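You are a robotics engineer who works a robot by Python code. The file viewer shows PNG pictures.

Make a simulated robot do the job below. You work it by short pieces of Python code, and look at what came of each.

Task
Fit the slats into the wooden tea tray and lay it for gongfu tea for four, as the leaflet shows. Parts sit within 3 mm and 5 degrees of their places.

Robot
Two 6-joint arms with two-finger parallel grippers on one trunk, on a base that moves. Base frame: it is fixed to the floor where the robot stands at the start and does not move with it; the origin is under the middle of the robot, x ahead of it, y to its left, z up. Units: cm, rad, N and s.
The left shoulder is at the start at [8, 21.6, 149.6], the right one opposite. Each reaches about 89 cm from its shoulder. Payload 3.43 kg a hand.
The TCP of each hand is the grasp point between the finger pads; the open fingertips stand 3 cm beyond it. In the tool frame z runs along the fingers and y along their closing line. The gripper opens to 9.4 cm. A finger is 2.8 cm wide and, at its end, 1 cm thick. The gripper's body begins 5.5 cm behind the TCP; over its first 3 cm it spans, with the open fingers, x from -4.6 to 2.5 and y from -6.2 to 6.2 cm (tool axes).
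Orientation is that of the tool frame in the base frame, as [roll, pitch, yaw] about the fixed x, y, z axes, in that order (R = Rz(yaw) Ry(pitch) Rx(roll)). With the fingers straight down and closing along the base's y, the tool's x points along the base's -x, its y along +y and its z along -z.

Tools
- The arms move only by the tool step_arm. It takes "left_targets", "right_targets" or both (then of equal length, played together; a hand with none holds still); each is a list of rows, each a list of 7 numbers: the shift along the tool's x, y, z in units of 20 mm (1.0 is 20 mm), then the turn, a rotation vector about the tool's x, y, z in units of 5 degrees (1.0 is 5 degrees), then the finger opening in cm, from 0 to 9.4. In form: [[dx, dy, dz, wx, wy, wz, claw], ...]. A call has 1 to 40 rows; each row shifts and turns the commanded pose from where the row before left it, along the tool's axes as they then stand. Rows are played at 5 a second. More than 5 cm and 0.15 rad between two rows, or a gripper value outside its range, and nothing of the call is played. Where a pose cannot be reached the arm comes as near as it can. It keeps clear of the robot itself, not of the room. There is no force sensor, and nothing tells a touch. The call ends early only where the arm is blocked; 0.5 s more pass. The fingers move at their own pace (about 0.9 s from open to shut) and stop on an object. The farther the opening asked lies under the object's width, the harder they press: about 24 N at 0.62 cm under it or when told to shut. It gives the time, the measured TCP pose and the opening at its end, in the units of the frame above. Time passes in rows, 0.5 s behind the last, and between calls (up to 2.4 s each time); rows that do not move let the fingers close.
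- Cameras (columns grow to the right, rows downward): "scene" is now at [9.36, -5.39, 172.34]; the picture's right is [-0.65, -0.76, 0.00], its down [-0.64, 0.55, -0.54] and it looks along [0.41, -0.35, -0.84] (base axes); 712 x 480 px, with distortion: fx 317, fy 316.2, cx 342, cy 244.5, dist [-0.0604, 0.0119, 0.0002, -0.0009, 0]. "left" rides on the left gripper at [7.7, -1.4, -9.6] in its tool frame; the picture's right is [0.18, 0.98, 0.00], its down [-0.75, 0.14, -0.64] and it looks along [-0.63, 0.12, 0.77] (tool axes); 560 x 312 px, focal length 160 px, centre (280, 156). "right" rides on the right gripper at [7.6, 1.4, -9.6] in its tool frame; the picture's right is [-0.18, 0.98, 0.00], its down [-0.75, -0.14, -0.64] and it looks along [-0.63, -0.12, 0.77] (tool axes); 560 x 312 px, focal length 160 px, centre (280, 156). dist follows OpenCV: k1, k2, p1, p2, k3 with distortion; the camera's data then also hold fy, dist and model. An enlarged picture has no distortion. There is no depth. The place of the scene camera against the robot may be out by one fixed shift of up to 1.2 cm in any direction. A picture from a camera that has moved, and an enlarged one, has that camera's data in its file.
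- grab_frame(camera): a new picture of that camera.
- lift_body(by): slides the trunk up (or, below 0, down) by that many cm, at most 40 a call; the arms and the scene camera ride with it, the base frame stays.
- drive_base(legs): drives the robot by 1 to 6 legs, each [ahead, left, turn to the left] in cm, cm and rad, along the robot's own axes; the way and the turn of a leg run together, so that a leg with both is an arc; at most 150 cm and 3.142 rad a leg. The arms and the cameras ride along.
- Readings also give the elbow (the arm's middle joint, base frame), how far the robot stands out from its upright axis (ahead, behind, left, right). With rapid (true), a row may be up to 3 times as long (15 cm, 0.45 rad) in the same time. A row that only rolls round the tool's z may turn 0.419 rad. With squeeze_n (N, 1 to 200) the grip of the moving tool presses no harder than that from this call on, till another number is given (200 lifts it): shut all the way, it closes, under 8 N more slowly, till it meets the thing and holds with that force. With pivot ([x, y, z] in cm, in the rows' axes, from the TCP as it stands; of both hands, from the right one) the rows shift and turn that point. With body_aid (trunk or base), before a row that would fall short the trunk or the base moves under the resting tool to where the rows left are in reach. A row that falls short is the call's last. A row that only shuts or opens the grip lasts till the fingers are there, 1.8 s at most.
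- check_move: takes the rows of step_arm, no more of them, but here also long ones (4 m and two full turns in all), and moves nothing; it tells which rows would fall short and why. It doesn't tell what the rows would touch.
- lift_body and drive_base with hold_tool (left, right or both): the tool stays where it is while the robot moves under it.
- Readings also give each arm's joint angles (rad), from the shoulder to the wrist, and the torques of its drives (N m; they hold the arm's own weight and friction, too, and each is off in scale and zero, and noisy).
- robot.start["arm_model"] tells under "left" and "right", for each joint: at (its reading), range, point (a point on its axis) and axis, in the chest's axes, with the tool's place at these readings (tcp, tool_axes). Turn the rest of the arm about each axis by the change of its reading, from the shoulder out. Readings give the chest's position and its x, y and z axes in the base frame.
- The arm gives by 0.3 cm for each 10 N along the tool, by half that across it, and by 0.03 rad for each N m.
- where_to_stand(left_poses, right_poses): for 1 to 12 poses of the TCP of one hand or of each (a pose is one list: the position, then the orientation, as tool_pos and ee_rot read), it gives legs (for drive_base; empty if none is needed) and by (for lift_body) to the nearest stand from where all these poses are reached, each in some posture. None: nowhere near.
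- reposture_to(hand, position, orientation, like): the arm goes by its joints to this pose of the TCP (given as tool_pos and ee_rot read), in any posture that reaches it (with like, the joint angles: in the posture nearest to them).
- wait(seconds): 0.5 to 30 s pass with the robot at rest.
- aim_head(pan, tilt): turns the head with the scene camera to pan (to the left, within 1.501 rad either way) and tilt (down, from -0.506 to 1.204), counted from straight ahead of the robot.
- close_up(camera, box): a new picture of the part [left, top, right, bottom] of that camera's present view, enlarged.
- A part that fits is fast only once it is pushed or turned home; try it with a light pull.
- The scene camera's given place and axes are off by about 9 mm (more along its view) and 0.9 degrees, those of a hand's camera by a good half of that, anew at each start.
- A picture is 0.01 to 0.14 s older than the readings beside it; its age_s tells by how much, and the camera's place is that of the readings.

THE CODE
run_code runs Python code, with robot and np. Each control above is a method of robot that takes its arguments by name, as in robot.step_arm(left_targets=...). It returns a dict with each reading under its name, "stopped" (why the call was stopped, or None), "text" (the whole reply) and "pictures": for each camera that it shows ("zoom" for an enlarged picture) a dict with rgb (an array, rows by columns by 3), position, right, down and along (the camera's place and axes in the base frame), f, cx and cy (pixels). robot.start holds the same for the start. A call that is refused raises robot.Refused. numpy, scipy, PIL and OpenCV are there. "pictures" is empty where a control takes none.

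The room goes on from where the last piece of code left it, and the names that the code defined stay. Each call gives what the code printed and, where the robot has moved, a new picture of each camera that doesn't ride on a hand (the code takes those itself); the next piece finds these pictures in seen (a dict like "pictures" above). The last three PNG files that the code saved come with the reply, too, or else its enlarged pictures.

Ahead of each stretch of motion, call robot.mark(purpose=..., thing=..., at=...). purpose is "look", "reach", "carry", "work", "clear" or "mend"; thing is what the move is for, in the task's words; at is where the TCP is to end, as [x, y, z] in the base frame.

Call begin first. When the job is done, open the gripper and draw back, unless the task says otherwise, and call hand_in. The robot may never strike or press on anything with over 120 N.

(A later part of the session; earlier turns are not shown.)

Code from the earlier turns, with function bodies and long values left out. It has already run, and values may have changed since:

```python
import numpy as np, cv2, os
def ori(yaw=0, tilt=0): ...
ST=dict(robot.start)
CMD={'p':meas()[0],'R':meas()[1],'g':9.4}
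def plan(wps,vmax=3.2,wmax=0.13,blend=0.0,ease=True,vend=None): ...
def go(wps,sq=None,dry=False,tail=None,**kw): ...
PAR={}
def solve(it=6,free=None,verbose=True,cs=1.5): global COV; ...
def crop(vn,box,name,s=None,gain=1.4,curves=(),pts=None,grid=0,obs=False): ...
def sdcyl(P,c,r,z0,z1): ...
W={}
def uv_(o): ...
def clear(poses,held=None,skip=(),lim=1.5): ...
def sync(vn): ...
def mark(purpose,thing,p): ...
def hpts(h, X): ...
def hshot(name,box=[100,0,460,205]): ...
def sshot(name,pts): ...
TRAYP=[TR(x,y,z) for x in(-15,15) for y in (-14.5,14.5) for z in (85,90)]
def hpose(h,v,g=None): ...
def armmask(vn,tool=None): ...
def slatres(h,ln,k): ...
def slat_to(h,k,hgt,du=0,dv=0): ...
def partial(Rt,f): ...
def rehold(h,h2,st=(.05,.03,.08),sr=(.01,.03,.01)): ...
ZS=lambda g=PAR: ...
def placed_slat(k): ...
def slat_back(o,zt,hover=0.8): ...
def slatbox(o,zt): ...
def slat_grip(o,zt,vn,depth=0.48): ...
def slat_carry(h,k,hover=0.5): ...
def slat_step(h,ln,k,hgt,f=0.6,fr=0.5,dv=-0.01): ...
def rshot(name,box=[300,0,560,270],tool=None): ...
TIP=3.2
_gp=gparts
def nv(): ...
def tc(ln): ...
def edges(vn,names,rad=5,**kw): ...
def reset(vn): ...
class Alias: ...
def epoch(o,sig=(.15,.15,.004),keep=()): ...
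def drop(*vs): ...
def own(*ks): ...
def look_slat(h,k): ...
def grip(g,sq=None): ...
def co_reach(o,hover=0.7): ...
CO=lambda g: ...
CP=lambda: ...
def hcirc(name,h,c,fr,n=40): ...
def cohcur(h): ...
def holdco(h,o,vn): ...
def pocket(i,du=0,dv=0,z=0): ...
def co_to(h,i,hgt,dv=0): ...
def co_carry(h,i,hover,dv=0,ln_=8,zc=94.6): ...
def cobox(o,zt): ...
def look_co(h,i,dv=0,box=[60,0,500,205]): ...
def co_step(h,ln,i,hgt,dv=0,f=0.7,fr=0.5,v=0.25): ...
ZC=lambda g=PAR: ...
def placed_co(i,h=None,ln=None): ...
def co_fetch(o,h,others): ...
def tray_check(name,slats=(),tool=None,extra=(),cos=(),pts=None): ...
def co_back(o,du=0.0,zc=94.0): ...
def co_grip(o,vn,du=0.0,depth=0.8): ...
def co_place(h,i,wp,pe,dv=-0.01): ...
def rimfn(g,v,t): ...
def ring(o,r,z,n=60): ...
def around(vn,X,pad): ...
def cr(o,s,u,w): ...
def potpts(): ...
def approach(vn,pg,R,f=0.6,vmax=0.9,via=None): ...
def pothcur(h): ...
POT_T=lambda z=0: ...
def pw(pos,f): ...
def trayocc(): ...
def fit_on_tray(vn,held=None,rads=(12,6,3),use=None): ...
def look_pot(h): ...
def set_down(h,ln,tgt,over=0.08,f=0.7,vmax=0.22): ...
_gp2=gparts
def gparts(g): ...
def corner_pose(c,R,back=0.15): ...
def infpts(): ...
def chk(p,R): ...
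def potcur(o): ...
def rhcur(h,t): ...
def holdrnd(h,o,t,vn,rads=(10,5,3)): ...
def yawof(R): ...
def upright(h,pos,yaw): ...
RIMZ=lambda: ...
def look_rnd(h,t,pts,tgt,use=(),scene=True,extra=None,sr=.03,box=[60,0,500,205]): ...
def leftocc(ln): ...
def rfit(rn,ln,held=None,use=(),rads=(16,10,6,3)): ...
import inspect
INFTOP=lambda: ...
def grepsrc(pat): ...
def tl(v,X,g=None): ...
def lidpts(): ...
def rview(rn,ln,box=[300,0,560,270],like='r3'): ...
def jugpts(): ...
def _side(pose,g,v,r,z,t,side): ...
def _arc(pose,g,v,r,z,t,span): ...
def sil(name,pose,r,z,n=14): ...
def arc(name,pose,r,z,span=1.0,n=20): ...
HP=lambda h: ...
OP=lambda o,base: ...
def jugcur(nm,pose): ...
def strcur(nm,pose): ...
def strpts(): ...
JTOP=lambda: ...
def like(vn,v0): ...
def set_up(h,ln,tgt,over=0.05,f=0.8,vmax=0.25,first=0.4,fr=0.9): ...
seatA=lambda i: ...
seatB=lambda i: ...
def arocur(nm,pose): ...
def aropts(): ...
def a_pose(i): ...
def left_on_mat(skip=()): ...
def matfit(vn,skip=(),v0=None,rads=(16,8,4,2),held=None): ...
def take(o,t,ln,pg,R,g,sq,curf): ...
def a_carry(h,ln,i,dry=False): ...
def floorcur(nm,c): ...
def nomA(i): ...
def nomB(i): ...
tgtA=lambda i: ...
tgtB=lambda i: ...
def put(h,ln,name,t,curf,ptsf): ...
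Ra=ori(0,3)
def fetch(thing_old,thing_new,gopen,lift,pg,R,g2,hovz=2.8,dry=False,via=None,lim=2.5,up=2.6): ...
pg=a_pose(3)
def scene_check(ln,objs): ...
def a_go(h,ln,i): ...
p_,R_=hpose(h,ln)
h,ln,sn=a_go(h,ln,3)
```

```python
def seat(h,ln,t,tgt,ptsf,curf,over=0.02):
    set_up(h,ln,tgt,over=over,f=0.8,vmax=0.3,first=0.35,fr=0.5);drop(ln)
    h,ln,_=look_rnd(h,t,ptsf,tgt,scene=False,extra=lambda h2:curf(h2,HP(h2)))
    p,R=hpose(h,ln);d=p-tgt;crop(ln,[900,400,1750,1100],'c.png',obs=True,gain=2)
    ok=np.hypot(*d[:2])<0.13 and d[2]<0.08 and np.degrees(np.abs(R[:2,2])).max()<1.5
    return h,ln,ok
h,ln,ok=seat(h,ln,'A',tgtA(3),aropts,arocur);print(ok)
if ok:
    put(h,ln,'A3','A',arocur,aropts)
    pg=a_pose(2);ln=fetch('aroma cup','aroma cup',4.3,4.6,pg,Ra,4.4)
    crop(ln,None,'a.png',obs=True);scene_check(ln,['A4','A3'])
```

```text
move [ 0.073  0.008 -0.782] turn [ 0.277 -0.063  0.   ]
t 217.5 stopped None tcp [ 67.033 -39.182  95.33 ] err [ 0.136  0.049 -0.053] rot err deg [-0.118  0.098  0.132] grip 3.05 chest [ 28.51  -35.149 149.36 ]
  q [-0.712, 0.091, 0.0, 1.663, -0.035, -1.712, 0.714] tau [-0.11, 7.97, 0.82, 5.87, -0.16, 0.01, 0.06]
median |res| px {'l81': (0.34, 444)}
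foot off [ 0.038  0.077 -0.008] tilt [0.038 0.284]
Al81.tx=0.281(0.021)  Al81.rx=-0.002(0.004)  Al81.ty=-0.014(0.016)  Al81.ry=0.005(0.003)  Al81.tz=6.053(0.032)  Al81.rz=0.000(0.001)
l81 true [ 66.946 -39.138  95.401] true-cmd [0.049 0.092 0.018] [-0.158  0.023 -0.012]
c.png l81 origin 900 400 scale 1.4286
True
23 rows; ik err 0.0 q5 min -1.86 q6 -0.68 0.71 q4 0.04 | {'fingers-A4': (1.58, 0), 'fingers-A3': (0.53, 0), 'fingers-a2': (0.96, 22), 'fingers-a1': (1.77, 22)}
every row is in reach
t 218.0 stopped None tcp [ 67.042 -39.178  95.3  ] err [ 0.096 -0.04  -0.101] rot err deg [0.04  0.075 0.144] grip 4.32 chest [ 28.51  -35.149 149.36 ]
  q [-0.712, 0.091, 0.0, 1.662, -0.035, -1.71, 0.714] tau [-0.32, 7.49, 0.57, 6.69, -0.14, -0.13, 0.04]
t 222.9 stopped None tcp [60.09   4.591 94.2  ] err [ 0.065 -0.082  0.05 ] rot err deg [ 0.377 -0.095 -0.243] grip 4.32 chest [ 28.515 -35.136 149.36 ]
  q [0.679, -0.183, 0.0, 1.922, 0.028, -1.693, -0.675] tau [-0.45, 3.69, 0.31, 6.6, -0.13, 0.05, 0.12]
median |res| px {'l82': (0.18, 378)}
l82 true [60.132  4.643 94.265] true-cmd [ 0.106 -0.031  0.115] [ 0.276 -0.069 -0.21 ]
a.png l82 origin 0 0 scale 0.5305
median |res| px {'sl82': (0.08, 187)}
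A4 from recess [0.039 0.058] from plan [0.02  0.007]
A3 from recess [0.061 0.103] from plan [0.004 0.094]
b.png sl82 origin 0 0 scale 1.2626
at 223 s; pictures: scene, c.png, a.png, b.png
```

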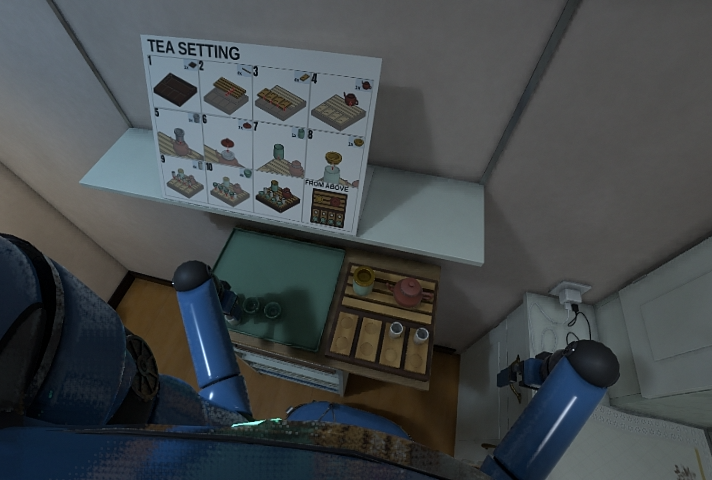

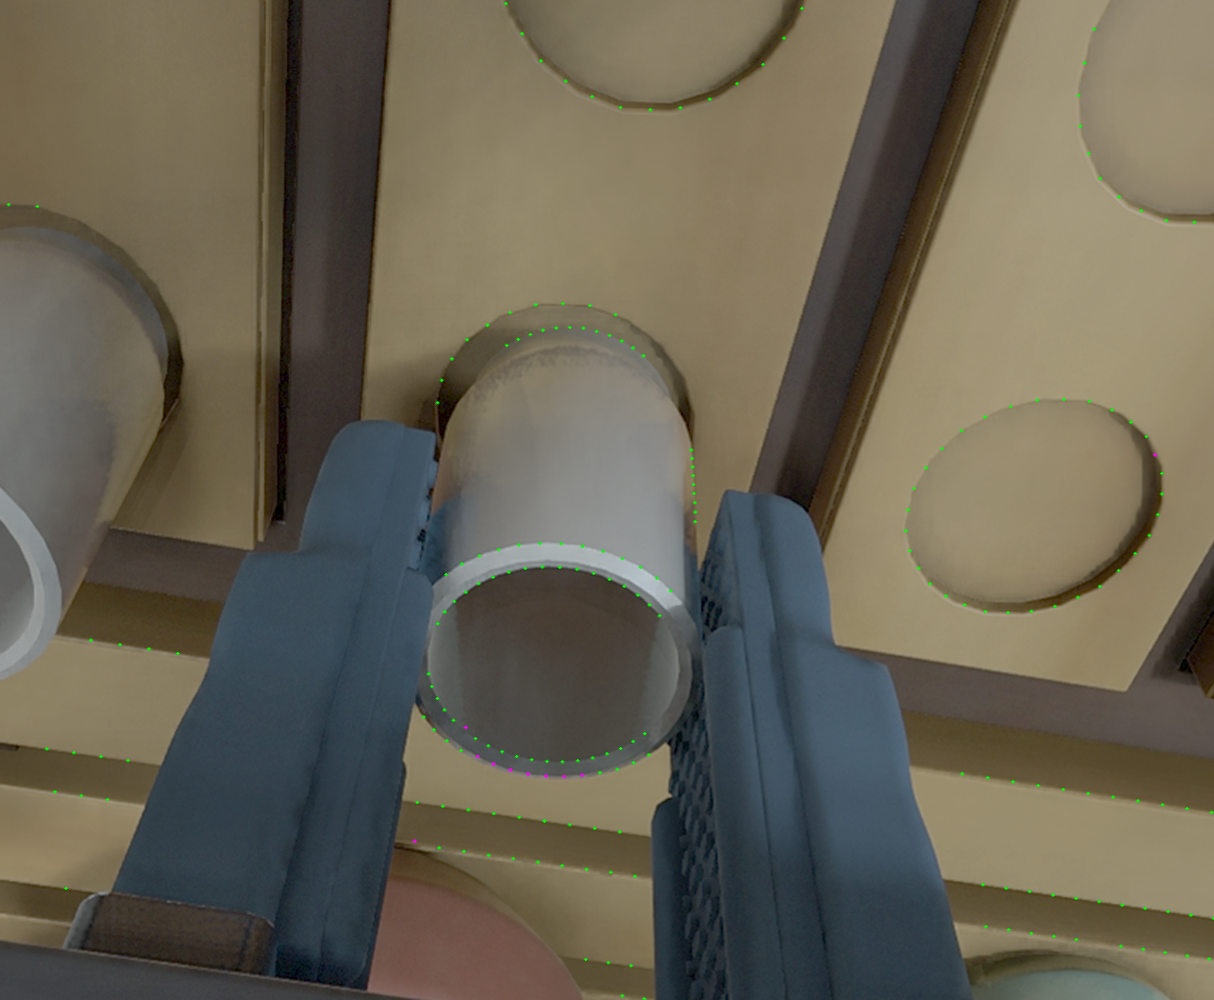

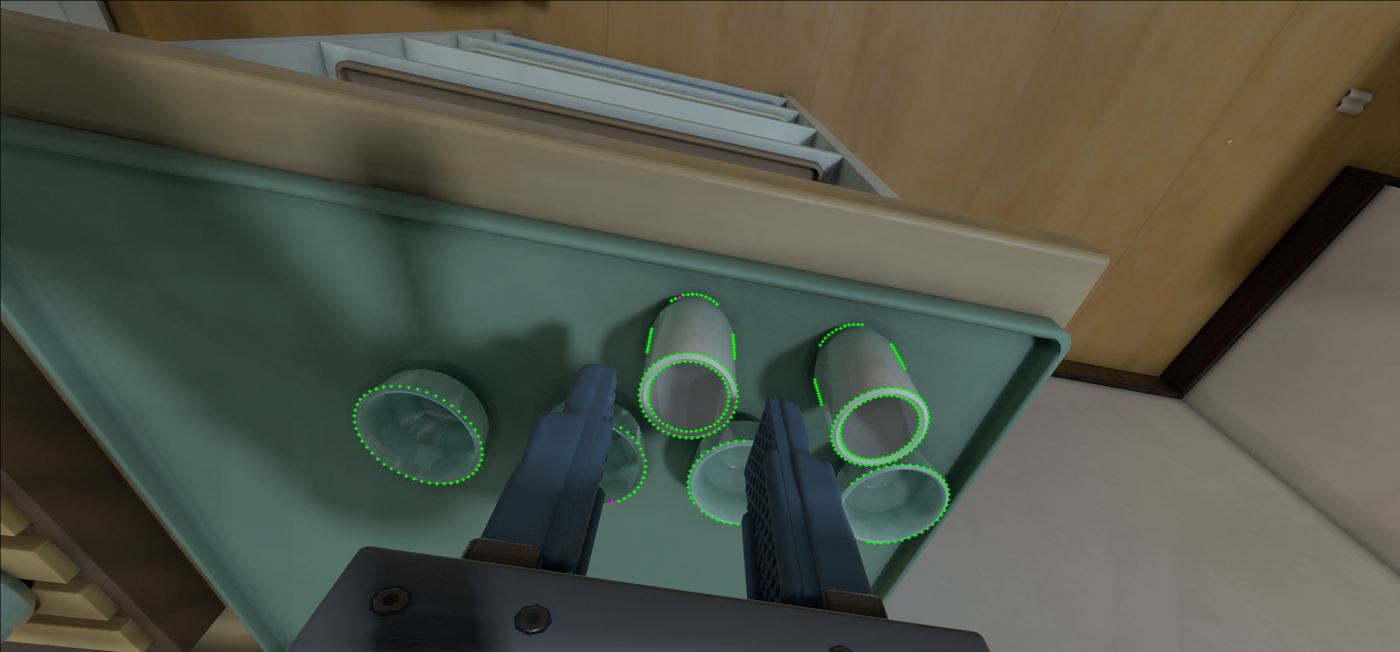

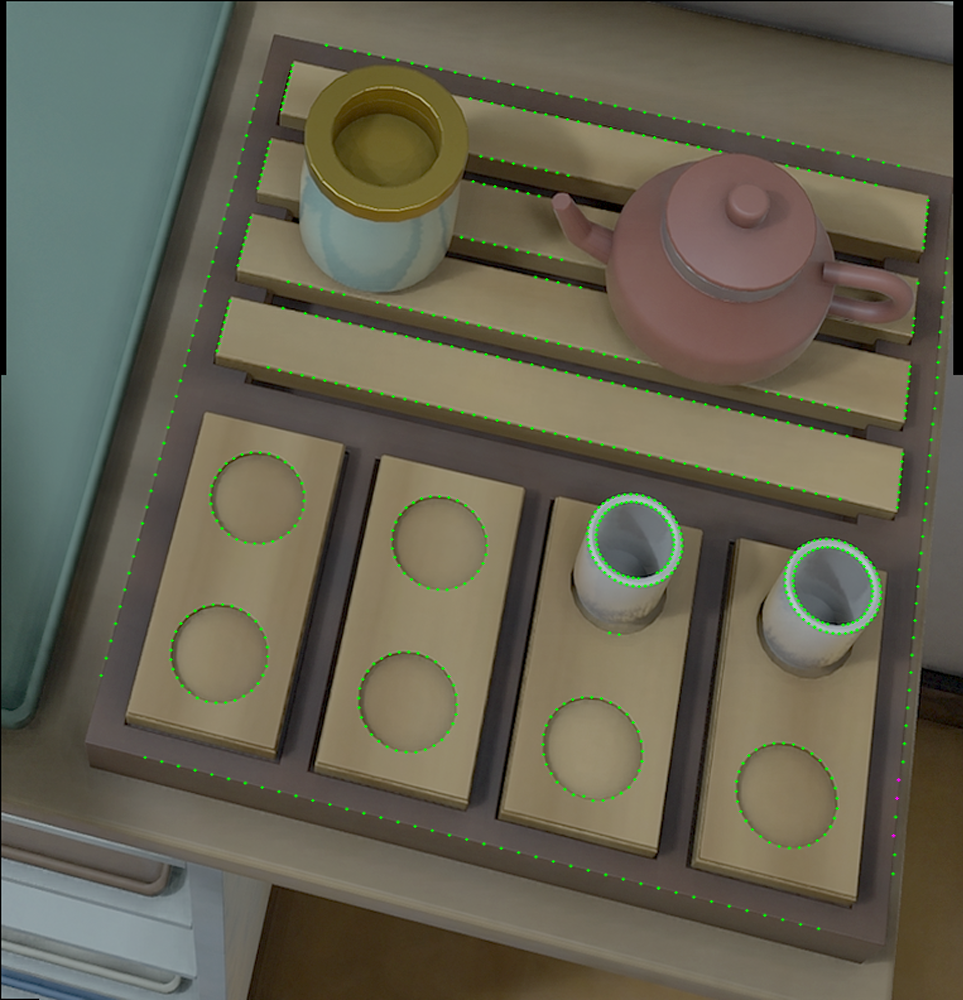

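```python
h,ln=take('a2','A',ln,pg,Ra,2.4,9,arocur)
p_,R_=hpose(h,ln);assert 2.9<ST['left_grip_width']<3.2 and np.degrees(np.abs(R_[:2,2])).max()<2
h,ln,sn=a_go(h,ln,2)
```

```text
t 224.0 stopped None tcp [60.031  4.675 91.36 ] err [0.006 0.001 0.01 ] rot err deg [ 0.377 -0.095 -0.243] grip 4.32 chest [ 28.515 -35.136 149.36 ]
  q [0.681, -0.185, 0.0, 1.833, 0.028, -1.604, -0.681] tau [0.11, 4.31, 0.45, 6.61, -0.04, 0.01, -0.03]
median |res| px {'l83': (0.18, 358)}
l83 true [60.058  4.639 91.39 ] true-cmd [ 0.033 -0.035  0.039] [ 0.273 -0.004 -0.197]
off [ 0.033 -0.035  0.039] rim in tool [0.091 0.029 1.19 ]
t 225.9 stopped None tcp [60.05   4.683 91.36 ] err [0.024 0.009 0.01 ] rot err deg [ 0.32   0.078 -0.132] grip 3.01 chest [ 28.497 -35.144 149.36 ]
  q [0.681, -0.185, 0.0, 1.833, 0.028, -1.604, -0.681] tau [-0.33, 4.53, 0.94, 5.68, -0.07, -0.12, 0.08]
median |res| px {'l84': (0.18, 257)}
l84 true [60.063  4.657 91.387] true-cmd [ 0.037 -0.017  0.037] [ 0.262  0.058 -0.19 ]
median |res| px {'l84': (0.18, 82)}
Aa2.tx=0.371(0.021)  Aa2.rx=0.001(0.004)  Aa2.ty=-0.023(0.017)  Aa2.ry=0.003(0.003)  Aa2.tz=6.103(0.031)  Aa2.rz=0.000(0.001)
moved [-0.024 -0.012  0.025] tilt [ 0.16  -0.033]
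a.png l84 origin 800 350 scale 1.25
22 rows; ik err 0.0 q5 min -1.82 q6 -0.68 0.58 q4 0.03 | {'held-mat': (0.77, 0), 'fingers-a1': (2.37, 0), 'fingers-b2': (1.44, 0), 'held-b2': (1.97, 0), 'fingers-b3': (1.57, 0), 'held-b3': (2.13, 1), 'held-rimN': (0.86, 0), 'held-K1': (2.45, 16), 'held-K2': (0.45, 21), 'held-tray': (1.59, 21), 'fingers-A3': (2.15, 21), 'held-K3': (2.42, 21)}
every row is in reach
t 230.7 stopped None tcp [ 67.06  -32.916  96.15 ] err [ 0.193 -0.04  -0.013] rot err deg [ 0.033  0.065 -0.134] grip 3.01 chest [ 28.52  -35.145 149.36 ]
  q [-0.578, -0.009, 0.0, 1.805, -0.031, -1.754, 0.572] tau [0.03, 6.26, 0.79, 7.05, -0.09, 0.02, 0.04]
median |res| px {'l85': (0.35, 419)}
foot off [0.13  0.01  0.705] tilt [0.218 0.098]
Al85.tx=0.356(0.021)  Al85.rx=0.000(0.004)  Al85.ty=-0.021(0.016)  Al85.ry=0.006(0.003)  Al85.tz=6.142(0.034)  Al85.rz=0.000(0.001)
l85 true [ 66.987 -32.859  96.206] true-cmd [0.12  0.017 0.043] [-0.087  0.055 -0.166]
b.png l85 origin 600 250 scale 1.0
at 231 s; pictures: scene, a.png, b.png
```

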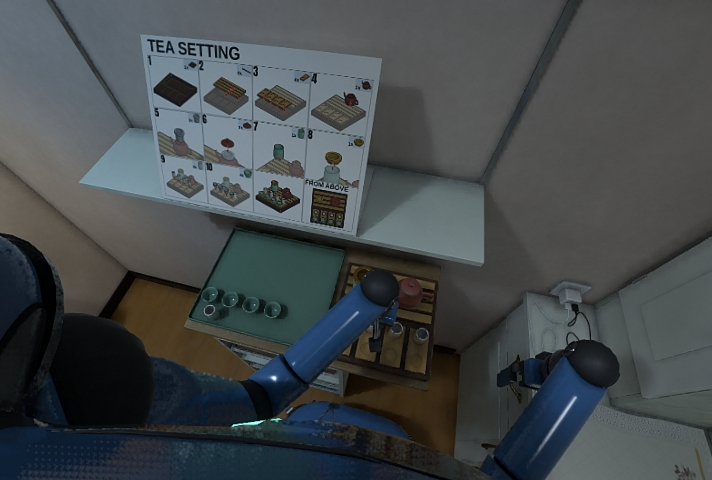

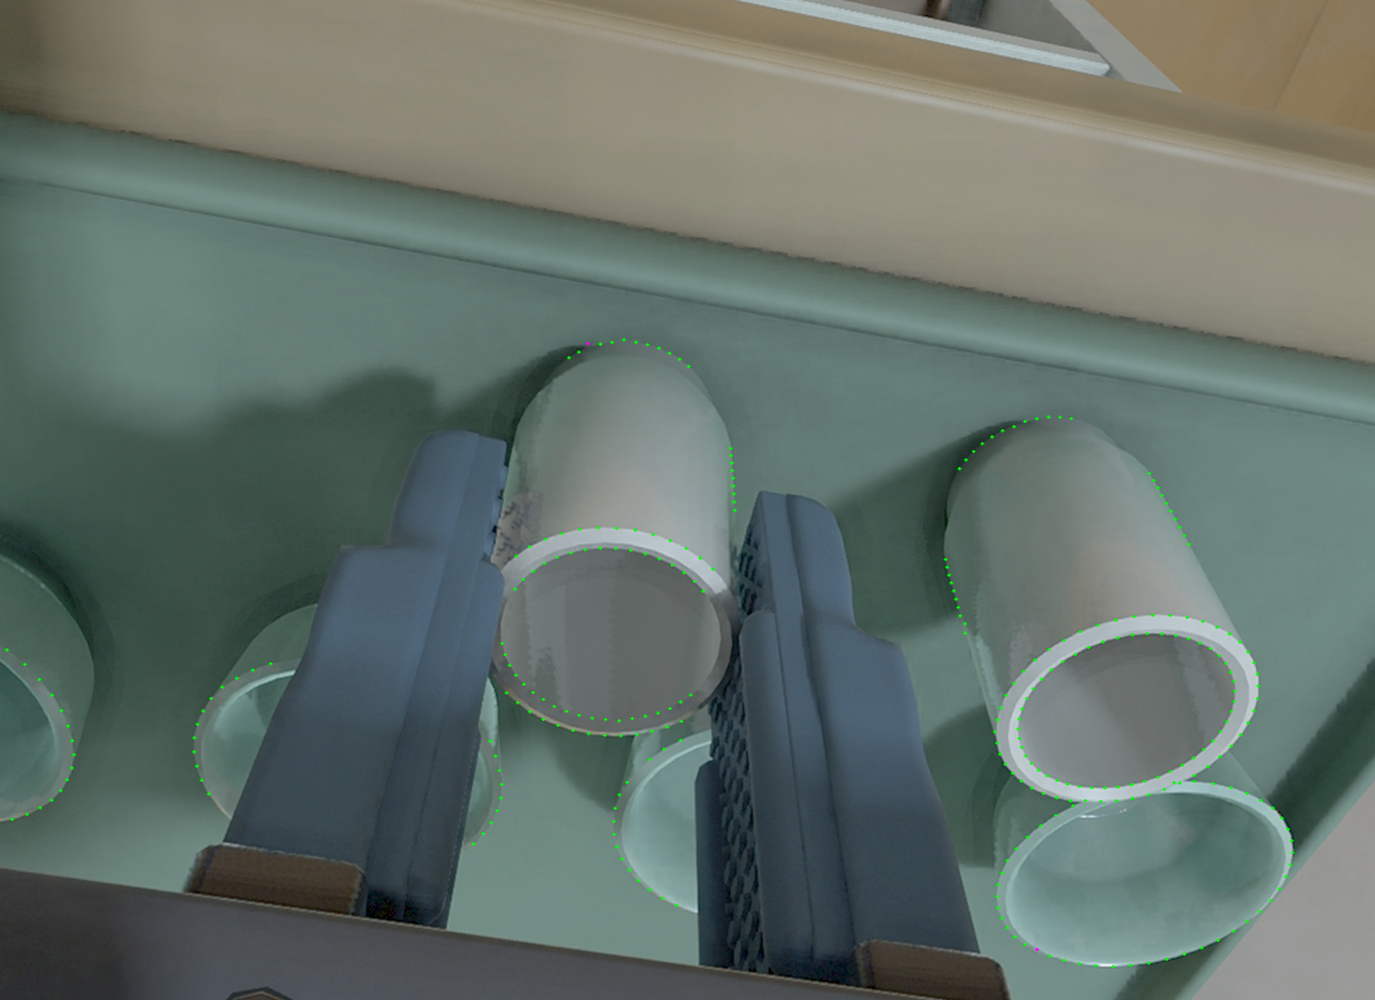

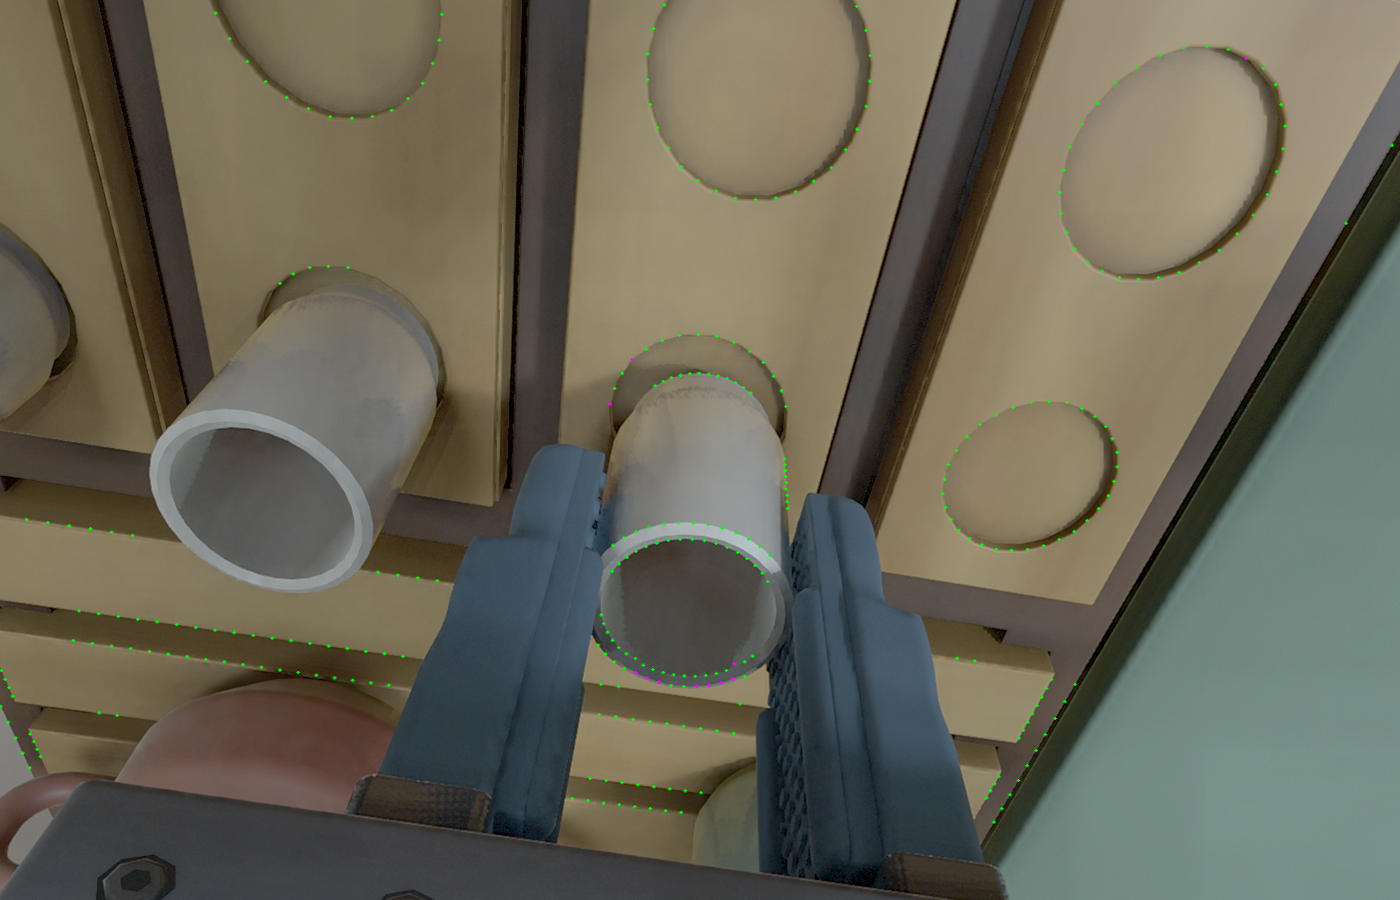

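```python
h,ln,ok=seat(h,ln,'A',tgtA(2),aropts,arocur,over=0.03);print(ok)
if ok:
    put(h,ln,'A2','A',arocur,aropts)
    pg=a_pose(1);ln=fetch('aroma cup','aroma cup',4.3,4.6,pg,Ra,4.4)
    crop(ln,None,'a.png',obs=True);scene_check(ln,['A4','A3','A2'])
```

```text
move [-0.13  -0.01  -0.705] turn [ 0.098 -0.218  0.   ]
t 231.8 stopped None tcp [ 66.86  -32.885  95.53 ] err [-0.011 -0.013  0.059] rot err deg [0.072 0.119 0.032] grip 3.01 chest [ 28.515 -35.159 149.36 ]
  q [-0.583, -0.014, 0.0, 1.787, -0.031, -1.731, 0.578] tau [-0.19, 6.69, 0.87, 6.53, -0.03, -0.13, -0.02]
median |res| px {'l86': (0.31, 396)}
foot off [-0.066 -0.038 -0.022] tilt [0.183 0.039]
Al86.tx=0.353(0.021)  Al86.rx=0.001(0.004)  Al86.ty=-0.018(0.016)  Al86.ry=0.005(0.003)  Al86.tz=6.143(0.034)  Al86.rz=0.000(0.001)
l86 true [ 66.786 -32.912  95.479] true-cmd [-0.086 -0.04   0.009] [-0.027  0.095 -0.004]
c.png l86 origin 900 400 scale 1.4286
True
23 rows; ik err 0.0 q5 min -1.87 q6 -0.83 0.58 q4 0.04 | {'fingers-A3': (1.44, 0), 'fingers-A2': (0.55, 0), 'fingers-a1': (0.96, 22)}
every row is in reach
t 232.5 stopped None tcp [ 66.882 -32.886  95.51 ] err [0.097 0.026 0.031] rot err deg [0.098 0.023 0.036] grip 4.32 chest [ 28.51  -35.149 149.36 ]
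  q [-0.581, -0.014, 0.0, 1.787, -0.031, -1.731, 0.576] tau [-0.16, 6.29, 1.05, 6.78, -0.16, -0.01, 0.05]
t 237.6 stopped None tcp [59.764 11.356 94.02 ] err [-0.111  0.279 -0.13 ] rot err deg [-0.091 -0.094  0.362] grip 4.32 chest [ 28.506 -35.14  149.36 ]
  q [0.846, -0.065, 0.0, 1.799, 0.042, -1.7, -0.833] tau [-0.74, 5.56, 1.0, 5.72, -0.08, 0.04, 0.04]
median |res| px {'l87': (0.22, 259)}
l87 true [59.692 11.243 94.065] true-cmd [-0.183  0.166 -0.085] [-0.211 -0.151  0.328]
a.png l87 origin 0 0 scale 0.5305
median |res| px {'sl87': (0.08, 284)}
A4 from recess [0.039 0.056] from plan [0.02  0.005]
A3 from recess [0.06  0.101] from plan [0.003 0.092]
A2 from recess [-0.046  0.023] from plan [-0.079 -0.053]
b.png sl87 origin 0 0 scale 1.2626
at 238 s; pictures: scene, c.png, a.png, b.png
```

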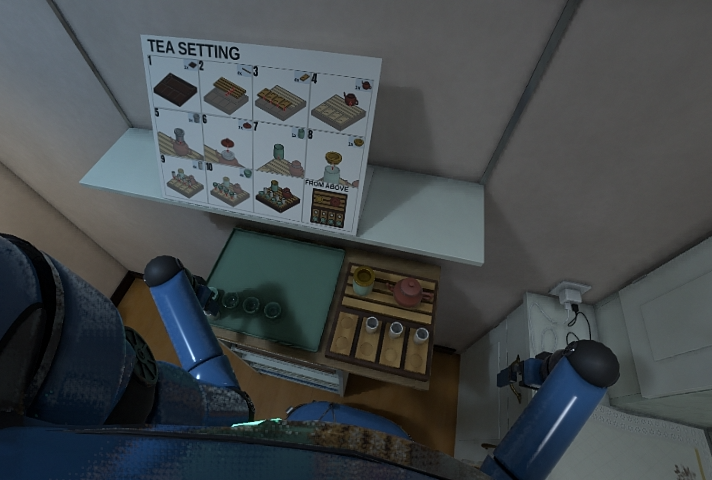

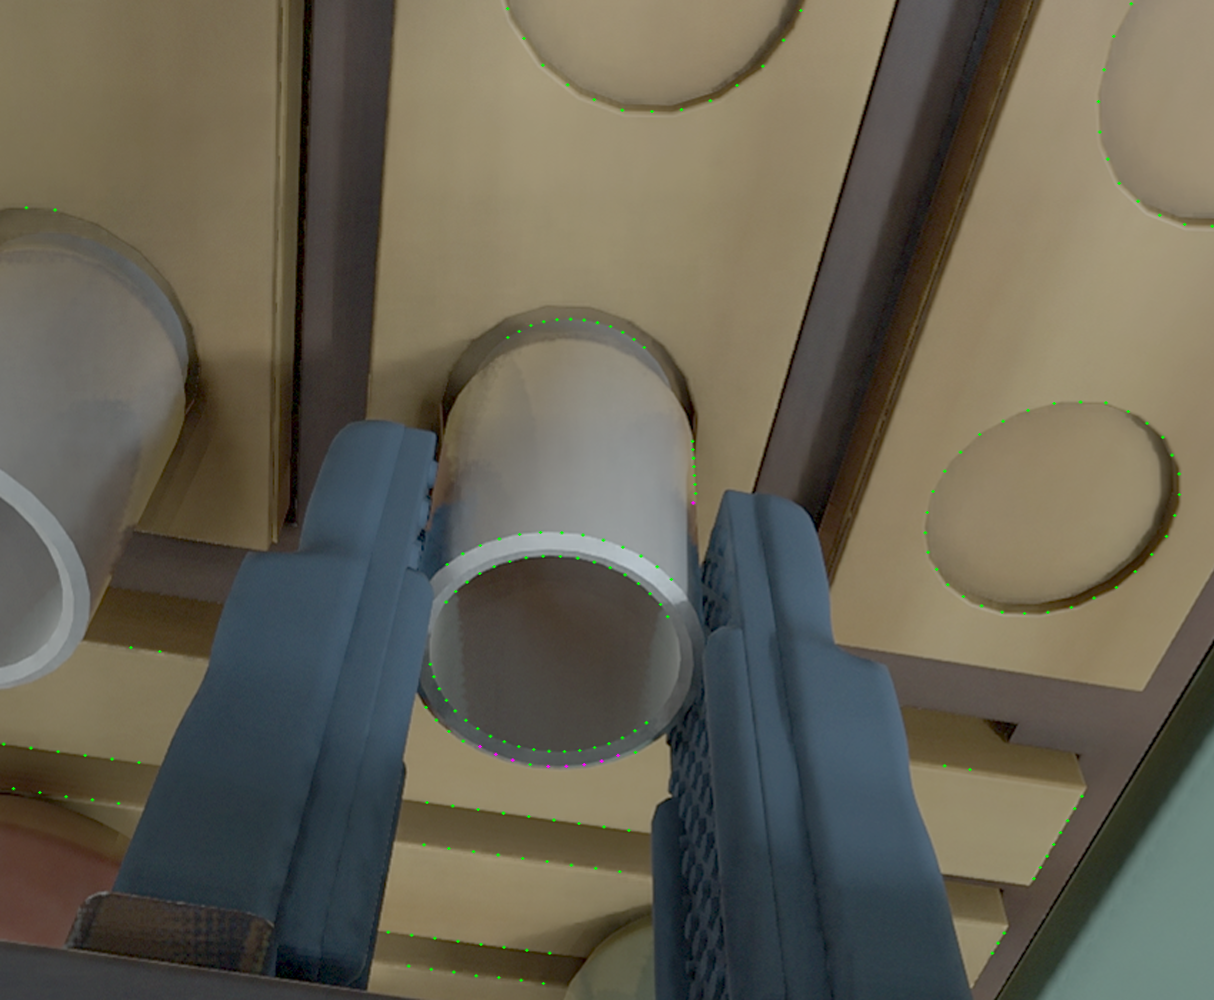

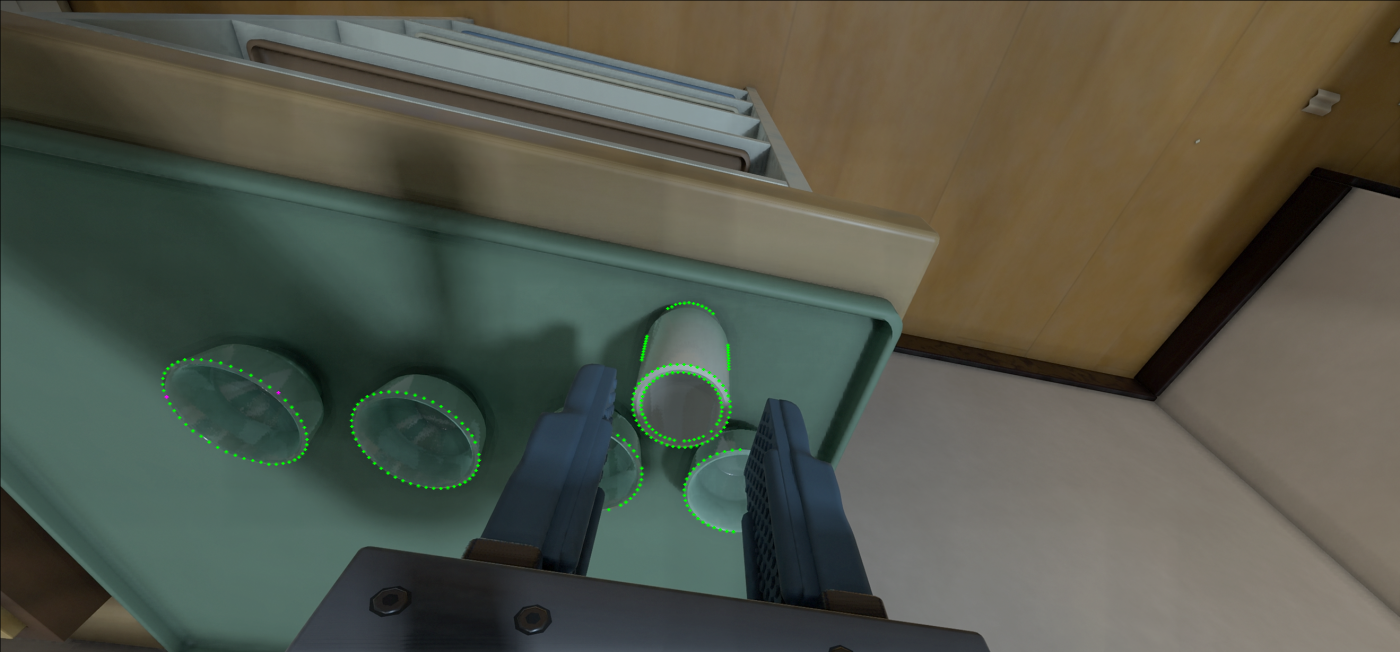

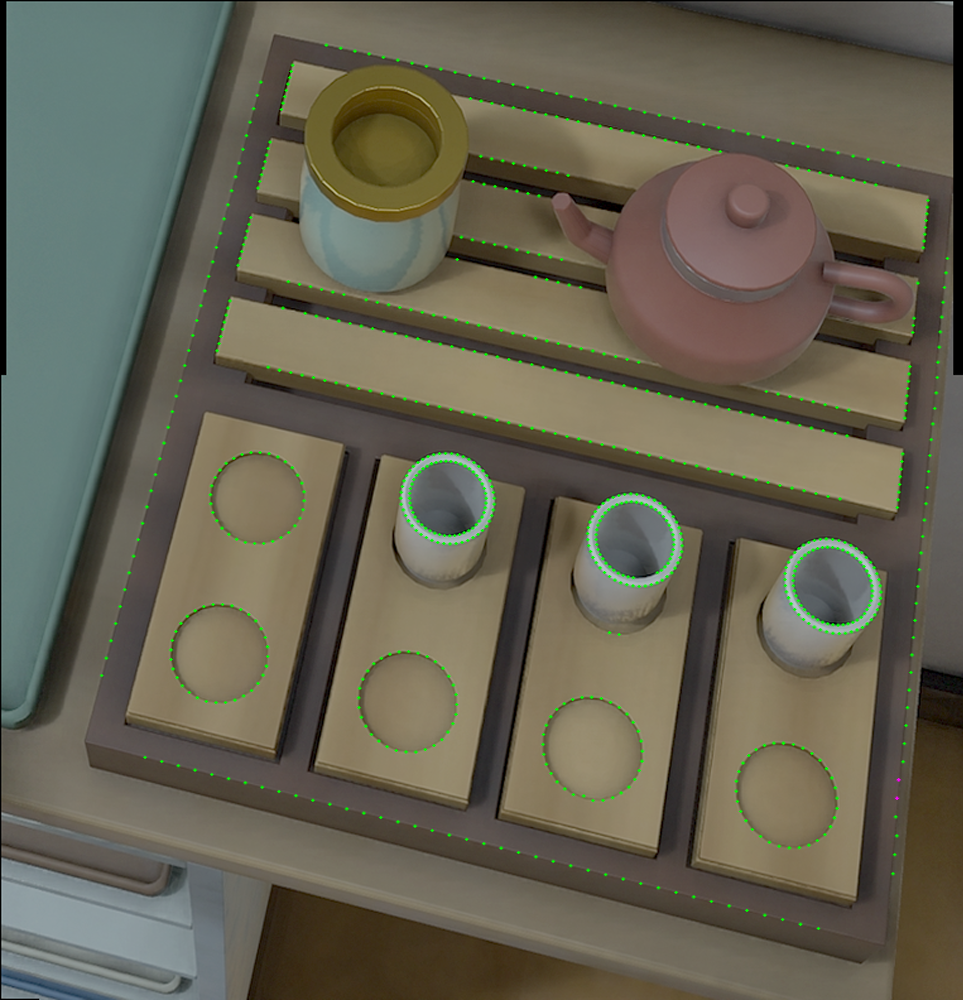

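```python
h,ln=take('a1','A',ln,pg,Ra,2.4,9,arocur)
p_,R_=hpose(h,ln);assert 2.9<ST['left_grip_width']<3.2 and np.degrees(np.abs(R_[:2,2])).max()<2
h,ln,sn=a_go(h,ln,1)
```

```text
t 238.6 stopped None tcp [59.914 11.117 91.49 ] err [0.04 0.04 0.14] rot err deg [-0.091 -0.094  0.362] grip 4.32 chest [ 28.506 -35.14  149.36 ]
  q [0.84, -0.065, 0.0, 1.717, 0.042, -1.618, -0.829] tau [-1.02, 5.78, 1.02, 6.29, -0.05, 0.06, 0.14]
median |res| px {'l88': (0.22, 256)}
l88 true [59.889 11.125 91.479] true-cmd [0.015 0.048 0.128] [-0.116 -0.157  0.334]
off [0.015 0.048 0.128] rim in tool [ 0.081 -0.046  1.28 ]
t 240.3 stopped None tcp [59.9 11.1 91.5] err [0.026 0.022 0.15 ] rot err deg [-0.034 -0.094  0.365] grip 3.04 chest [ 28.497 -35.144 149.36 ]
  q [0.84, -0.066, 0.0, 1.719, 0.04, -1.616, -0.829] tau [-0.48, 5.14, 0.38, 5.93, -0.11, 0.01, 0.03]
median |res| px {'l89': (0.23, 128)}
l89 true [59.875 11.096 91.488] true-cmd [0.001 0.019 0.137] [-0.036 -0.14   0.334]
median |res| px {'l89': (0.21, 79)}
Aa1.tx=0.358(0.022)  Aa1.rx=-0.002(0.004)  Aa1.ty=-0.015(0.017)  Aa1.ry=0.004(0.003)  Aa1.tz=6.197(0.033)  Aa1.rz=0.000(0.001)
moved [-0.021 -0.     0.033] tilt [0.224 0.135]
a.png l89 origin 800 350 scale 1.25
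22 rows; ik err 0.0 q5 min -1.83 q6 -0.83 0.41 q4 0.04 | {'held-mat': (0.78, 0), 'fingers-b1': (1.55, 0), 'held-b1': (2.02, 0), 'fingers-b2': (1.62, 0), 'held-b2': (2.07, 0), 'held-rimN': (0.71, 0), 'held-K1': (0.45, 21), 'held-tray': (1.59, 21), 'fingers-A2': (2.39, 21)}
every row is in reach
t 245.1 stopped None tcp [ 66.715 -26.576  96.06 ] err [ 0.019 -0.173 -0.196] rot err deg [ 0.223  0.156 -0.13 ] grip 3.04 chest [ 28.506 -35.14  149.36 ]
  q [-0.419, -0.101, 0.0, 1.899, -0.028, -1.749, 0.414] tau [0.31, 4.9, 1.13, 6.77, -0.09, 0.07, 0.02]
median |res| px {'l90': (0.28, 360)}
foot off [-0.081 -0.096  0.518] tilt [ 0.336 -0.212]
Al90.tx=0.346(0.021)  Al90.rx=-0.002(0.004)  Al90.ty=-0.012(0.016)  Al90.ry=0.007(0.003)  Al90.tz=6.228(0.033)  Al90.rz=0.000(0.001)
l90 true [ 66.621 -26.524  96.105] true-cmd [-0.075 -0.121 -0.151] [ 0.206  0.182 -0.155]
b.png l90 origin 600 250 scale 1.0
at 245 s; pictures: scene, a.png, b.png
```

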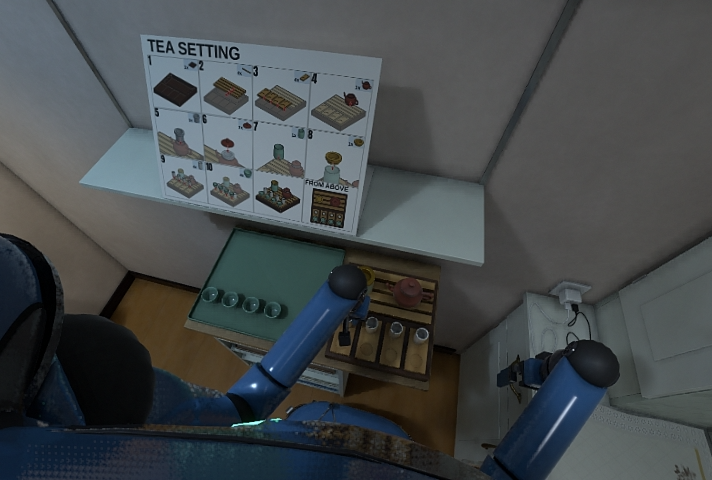

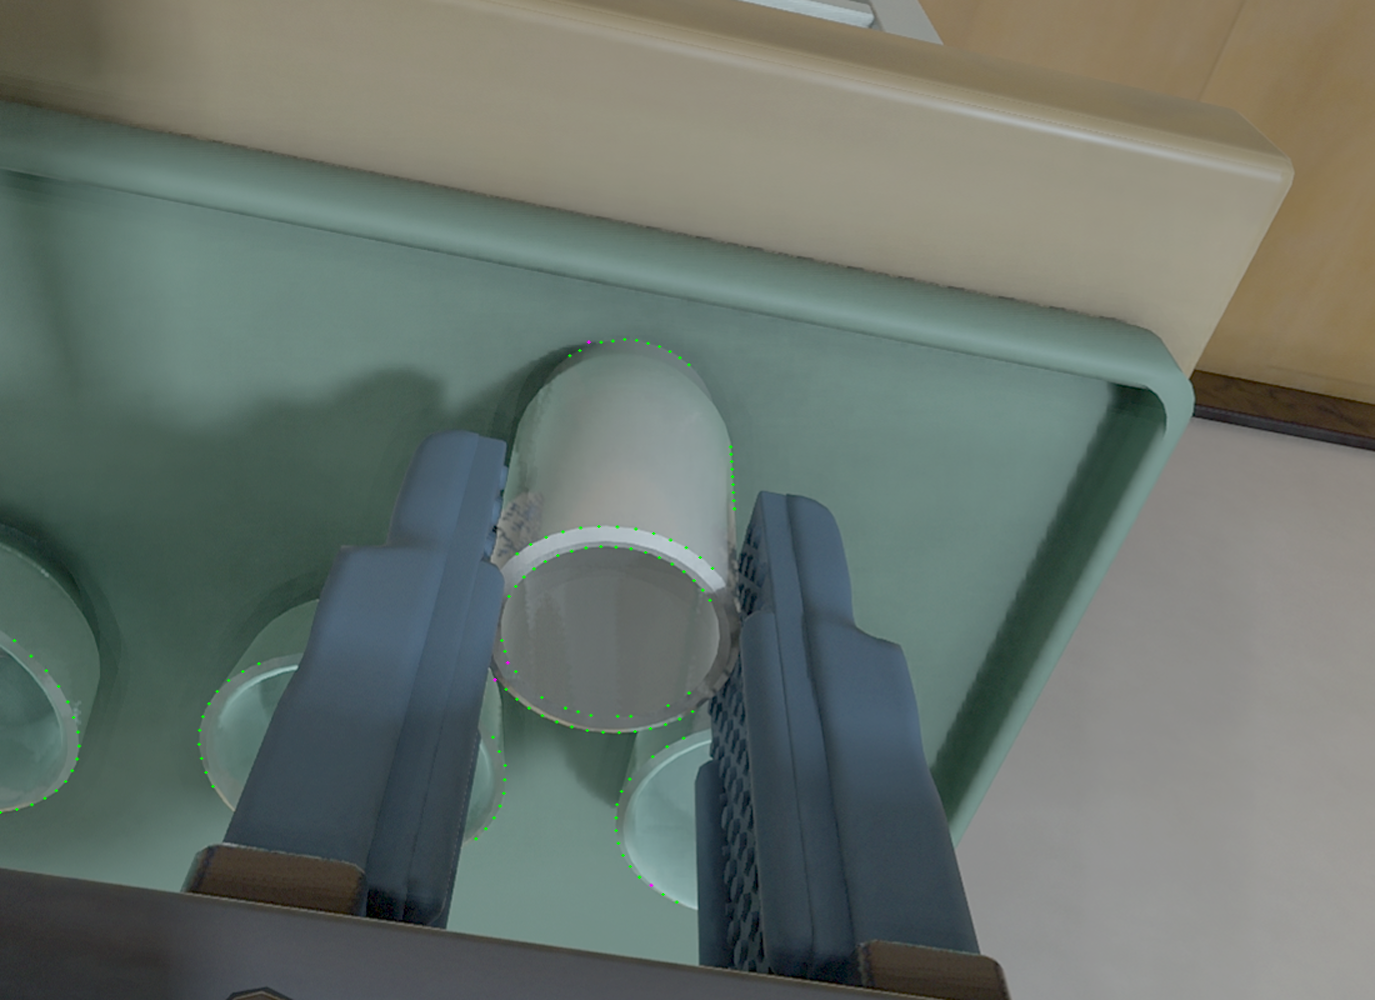

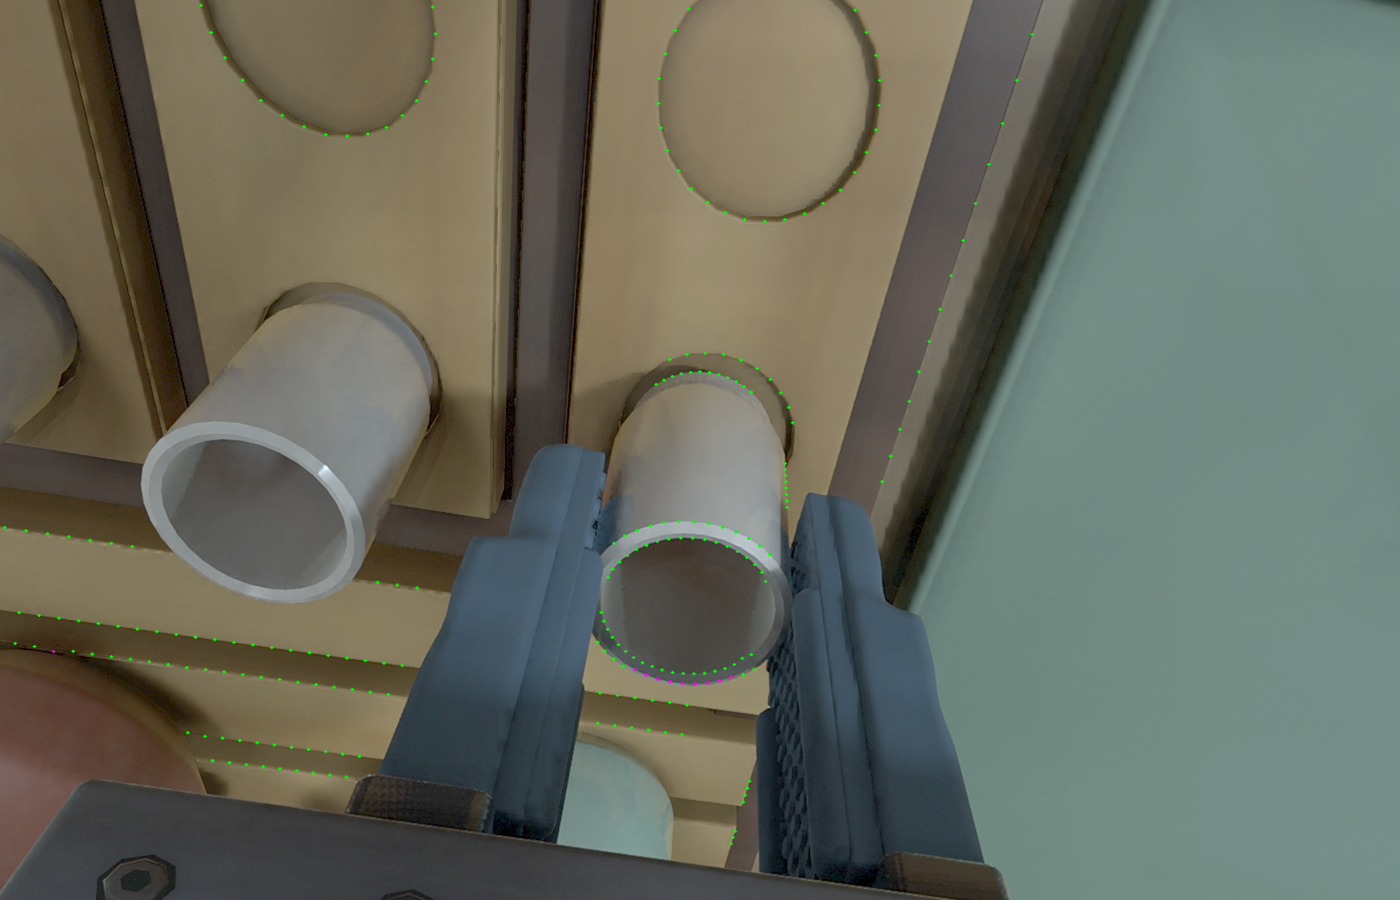

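```python
h,ln,ok=seat(h,ln,'A',tgtA(1),aropts,arocur,over=0.08);print(ok)
if ok: put(h,ln,'A1','A',arocur,aropts)
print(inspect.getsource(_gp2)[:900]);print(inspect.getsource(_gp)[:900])
def b_pose(c,R,depth=1.5): return np.array(c,float)+[0,0,PAR['Bw.h']-depth+TIP]
W['tmpB']=lambda P:sdcyl(P,seatB(4)[:2],2.38,PAR['zc.z'],PAR['zc.z']+2.95)
for yaw in (-45,-35,-25,-15,0,15,25,35,45):
    R=ori(yaw,0);print(yaw)
    clear([(b_pose(np.r_[uv_('b4'),PAR['mat.z']],R),R,5.7)],None,('b4','mat'),1.6)
    clear([(b_pose(seatB(3),R),R,5.6)],None,('K3','K4','K2'),1.6)
W.pop('tmpB');
```

```text
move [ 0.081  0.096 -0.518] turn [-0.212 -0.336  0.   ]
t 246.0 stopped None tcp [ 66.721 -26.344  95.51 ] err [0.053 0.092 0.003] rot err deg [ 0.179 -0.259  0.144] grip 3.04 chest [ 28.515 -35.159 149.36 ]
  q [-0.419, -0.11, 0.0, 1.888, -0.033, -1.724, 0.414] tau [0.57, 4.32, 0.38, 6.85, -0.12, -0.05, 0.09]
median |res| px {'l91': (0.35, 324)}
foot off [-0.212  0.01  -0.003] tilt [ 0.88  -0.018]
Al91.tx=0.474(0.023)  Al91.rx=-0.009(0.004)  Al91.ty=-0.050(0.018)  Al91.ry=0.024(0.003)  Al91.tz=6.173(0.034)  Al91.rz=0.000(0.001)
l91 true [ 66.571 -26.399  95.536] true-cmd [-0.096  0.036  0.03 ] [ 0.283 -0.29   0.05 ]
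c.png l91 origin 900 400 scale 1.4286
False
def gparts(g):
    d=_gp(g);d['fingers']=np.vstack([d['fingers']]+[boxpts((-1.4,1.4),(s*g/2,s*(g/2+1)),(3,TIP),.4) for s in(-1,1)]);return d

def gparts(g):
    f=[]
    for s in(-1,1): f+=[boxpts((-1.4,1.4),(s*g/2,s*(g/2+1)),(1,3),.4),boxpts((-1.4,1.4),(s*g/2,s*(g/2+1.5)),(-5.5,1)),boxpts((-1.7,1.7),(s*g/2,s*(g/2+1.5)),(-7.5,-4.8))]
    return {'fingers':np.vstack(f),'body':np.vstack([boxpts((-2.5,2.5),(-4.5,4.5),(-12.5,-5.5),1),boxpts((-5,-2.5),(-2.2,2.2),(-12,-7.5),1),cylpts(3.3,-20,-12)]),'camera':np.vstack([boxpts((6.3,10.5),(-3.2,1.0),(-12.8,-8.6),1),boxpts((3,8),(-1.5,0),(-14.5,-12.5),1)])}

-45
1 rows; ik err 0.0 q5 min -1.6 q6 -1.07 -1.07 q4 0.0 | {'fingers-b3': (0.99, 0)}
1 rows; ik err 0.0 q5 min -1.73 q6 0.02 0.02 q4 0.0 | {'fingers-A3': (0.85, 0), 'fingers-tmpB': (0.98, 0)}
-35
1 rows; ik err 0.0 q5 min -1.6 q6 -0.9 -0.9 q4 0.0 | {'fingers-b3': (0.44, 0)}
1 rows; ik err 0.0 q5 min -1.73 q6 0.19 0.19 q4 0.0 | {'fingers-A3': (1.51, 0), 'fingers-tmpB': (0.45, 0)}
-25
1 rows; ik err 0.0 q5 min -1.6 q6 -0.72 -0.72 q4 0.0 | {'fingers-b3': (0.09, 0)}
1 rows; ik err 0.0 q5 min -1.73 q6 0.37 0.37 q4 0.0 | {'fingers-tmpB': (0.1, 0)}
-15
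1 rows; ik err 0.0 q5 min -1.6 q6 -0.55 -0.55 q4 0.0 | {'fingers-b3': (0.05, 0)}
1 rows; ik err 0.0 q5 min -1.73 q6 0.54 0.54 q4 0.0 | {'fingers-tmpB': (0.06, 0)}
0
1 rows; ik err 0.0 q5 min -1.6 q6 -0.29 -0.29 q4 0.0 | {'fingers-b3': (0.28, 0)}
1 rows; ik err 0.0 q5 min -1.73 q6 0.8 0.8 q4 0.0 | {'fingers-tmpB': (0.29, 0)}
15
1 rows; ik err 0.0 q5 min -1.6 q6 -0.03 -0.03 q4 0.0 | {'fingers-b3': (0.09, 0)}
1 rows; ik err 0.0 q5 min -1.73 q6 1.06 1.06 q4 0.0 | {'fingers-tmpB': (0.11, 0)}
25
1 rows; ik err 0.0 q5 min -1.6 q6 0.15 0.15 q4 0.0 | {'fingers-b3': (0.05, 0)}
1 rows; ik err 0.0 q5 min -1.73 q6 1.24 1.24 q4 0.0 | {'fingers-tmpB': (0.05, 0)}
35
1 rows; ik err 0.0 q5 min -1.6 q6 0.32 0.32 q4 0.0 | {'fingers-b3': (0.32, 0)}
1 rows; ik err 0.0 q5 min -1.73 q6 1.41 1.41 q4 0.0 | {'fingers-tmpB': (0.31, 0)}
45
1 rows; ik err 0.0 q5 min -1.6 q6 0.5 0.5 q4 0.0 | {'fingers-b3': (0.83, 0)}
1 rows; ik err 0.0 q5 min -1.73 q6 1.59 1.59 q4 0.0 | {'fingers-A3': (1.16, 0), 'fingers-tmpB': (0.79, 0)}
at 246 s; pictures: scene, c.png
```

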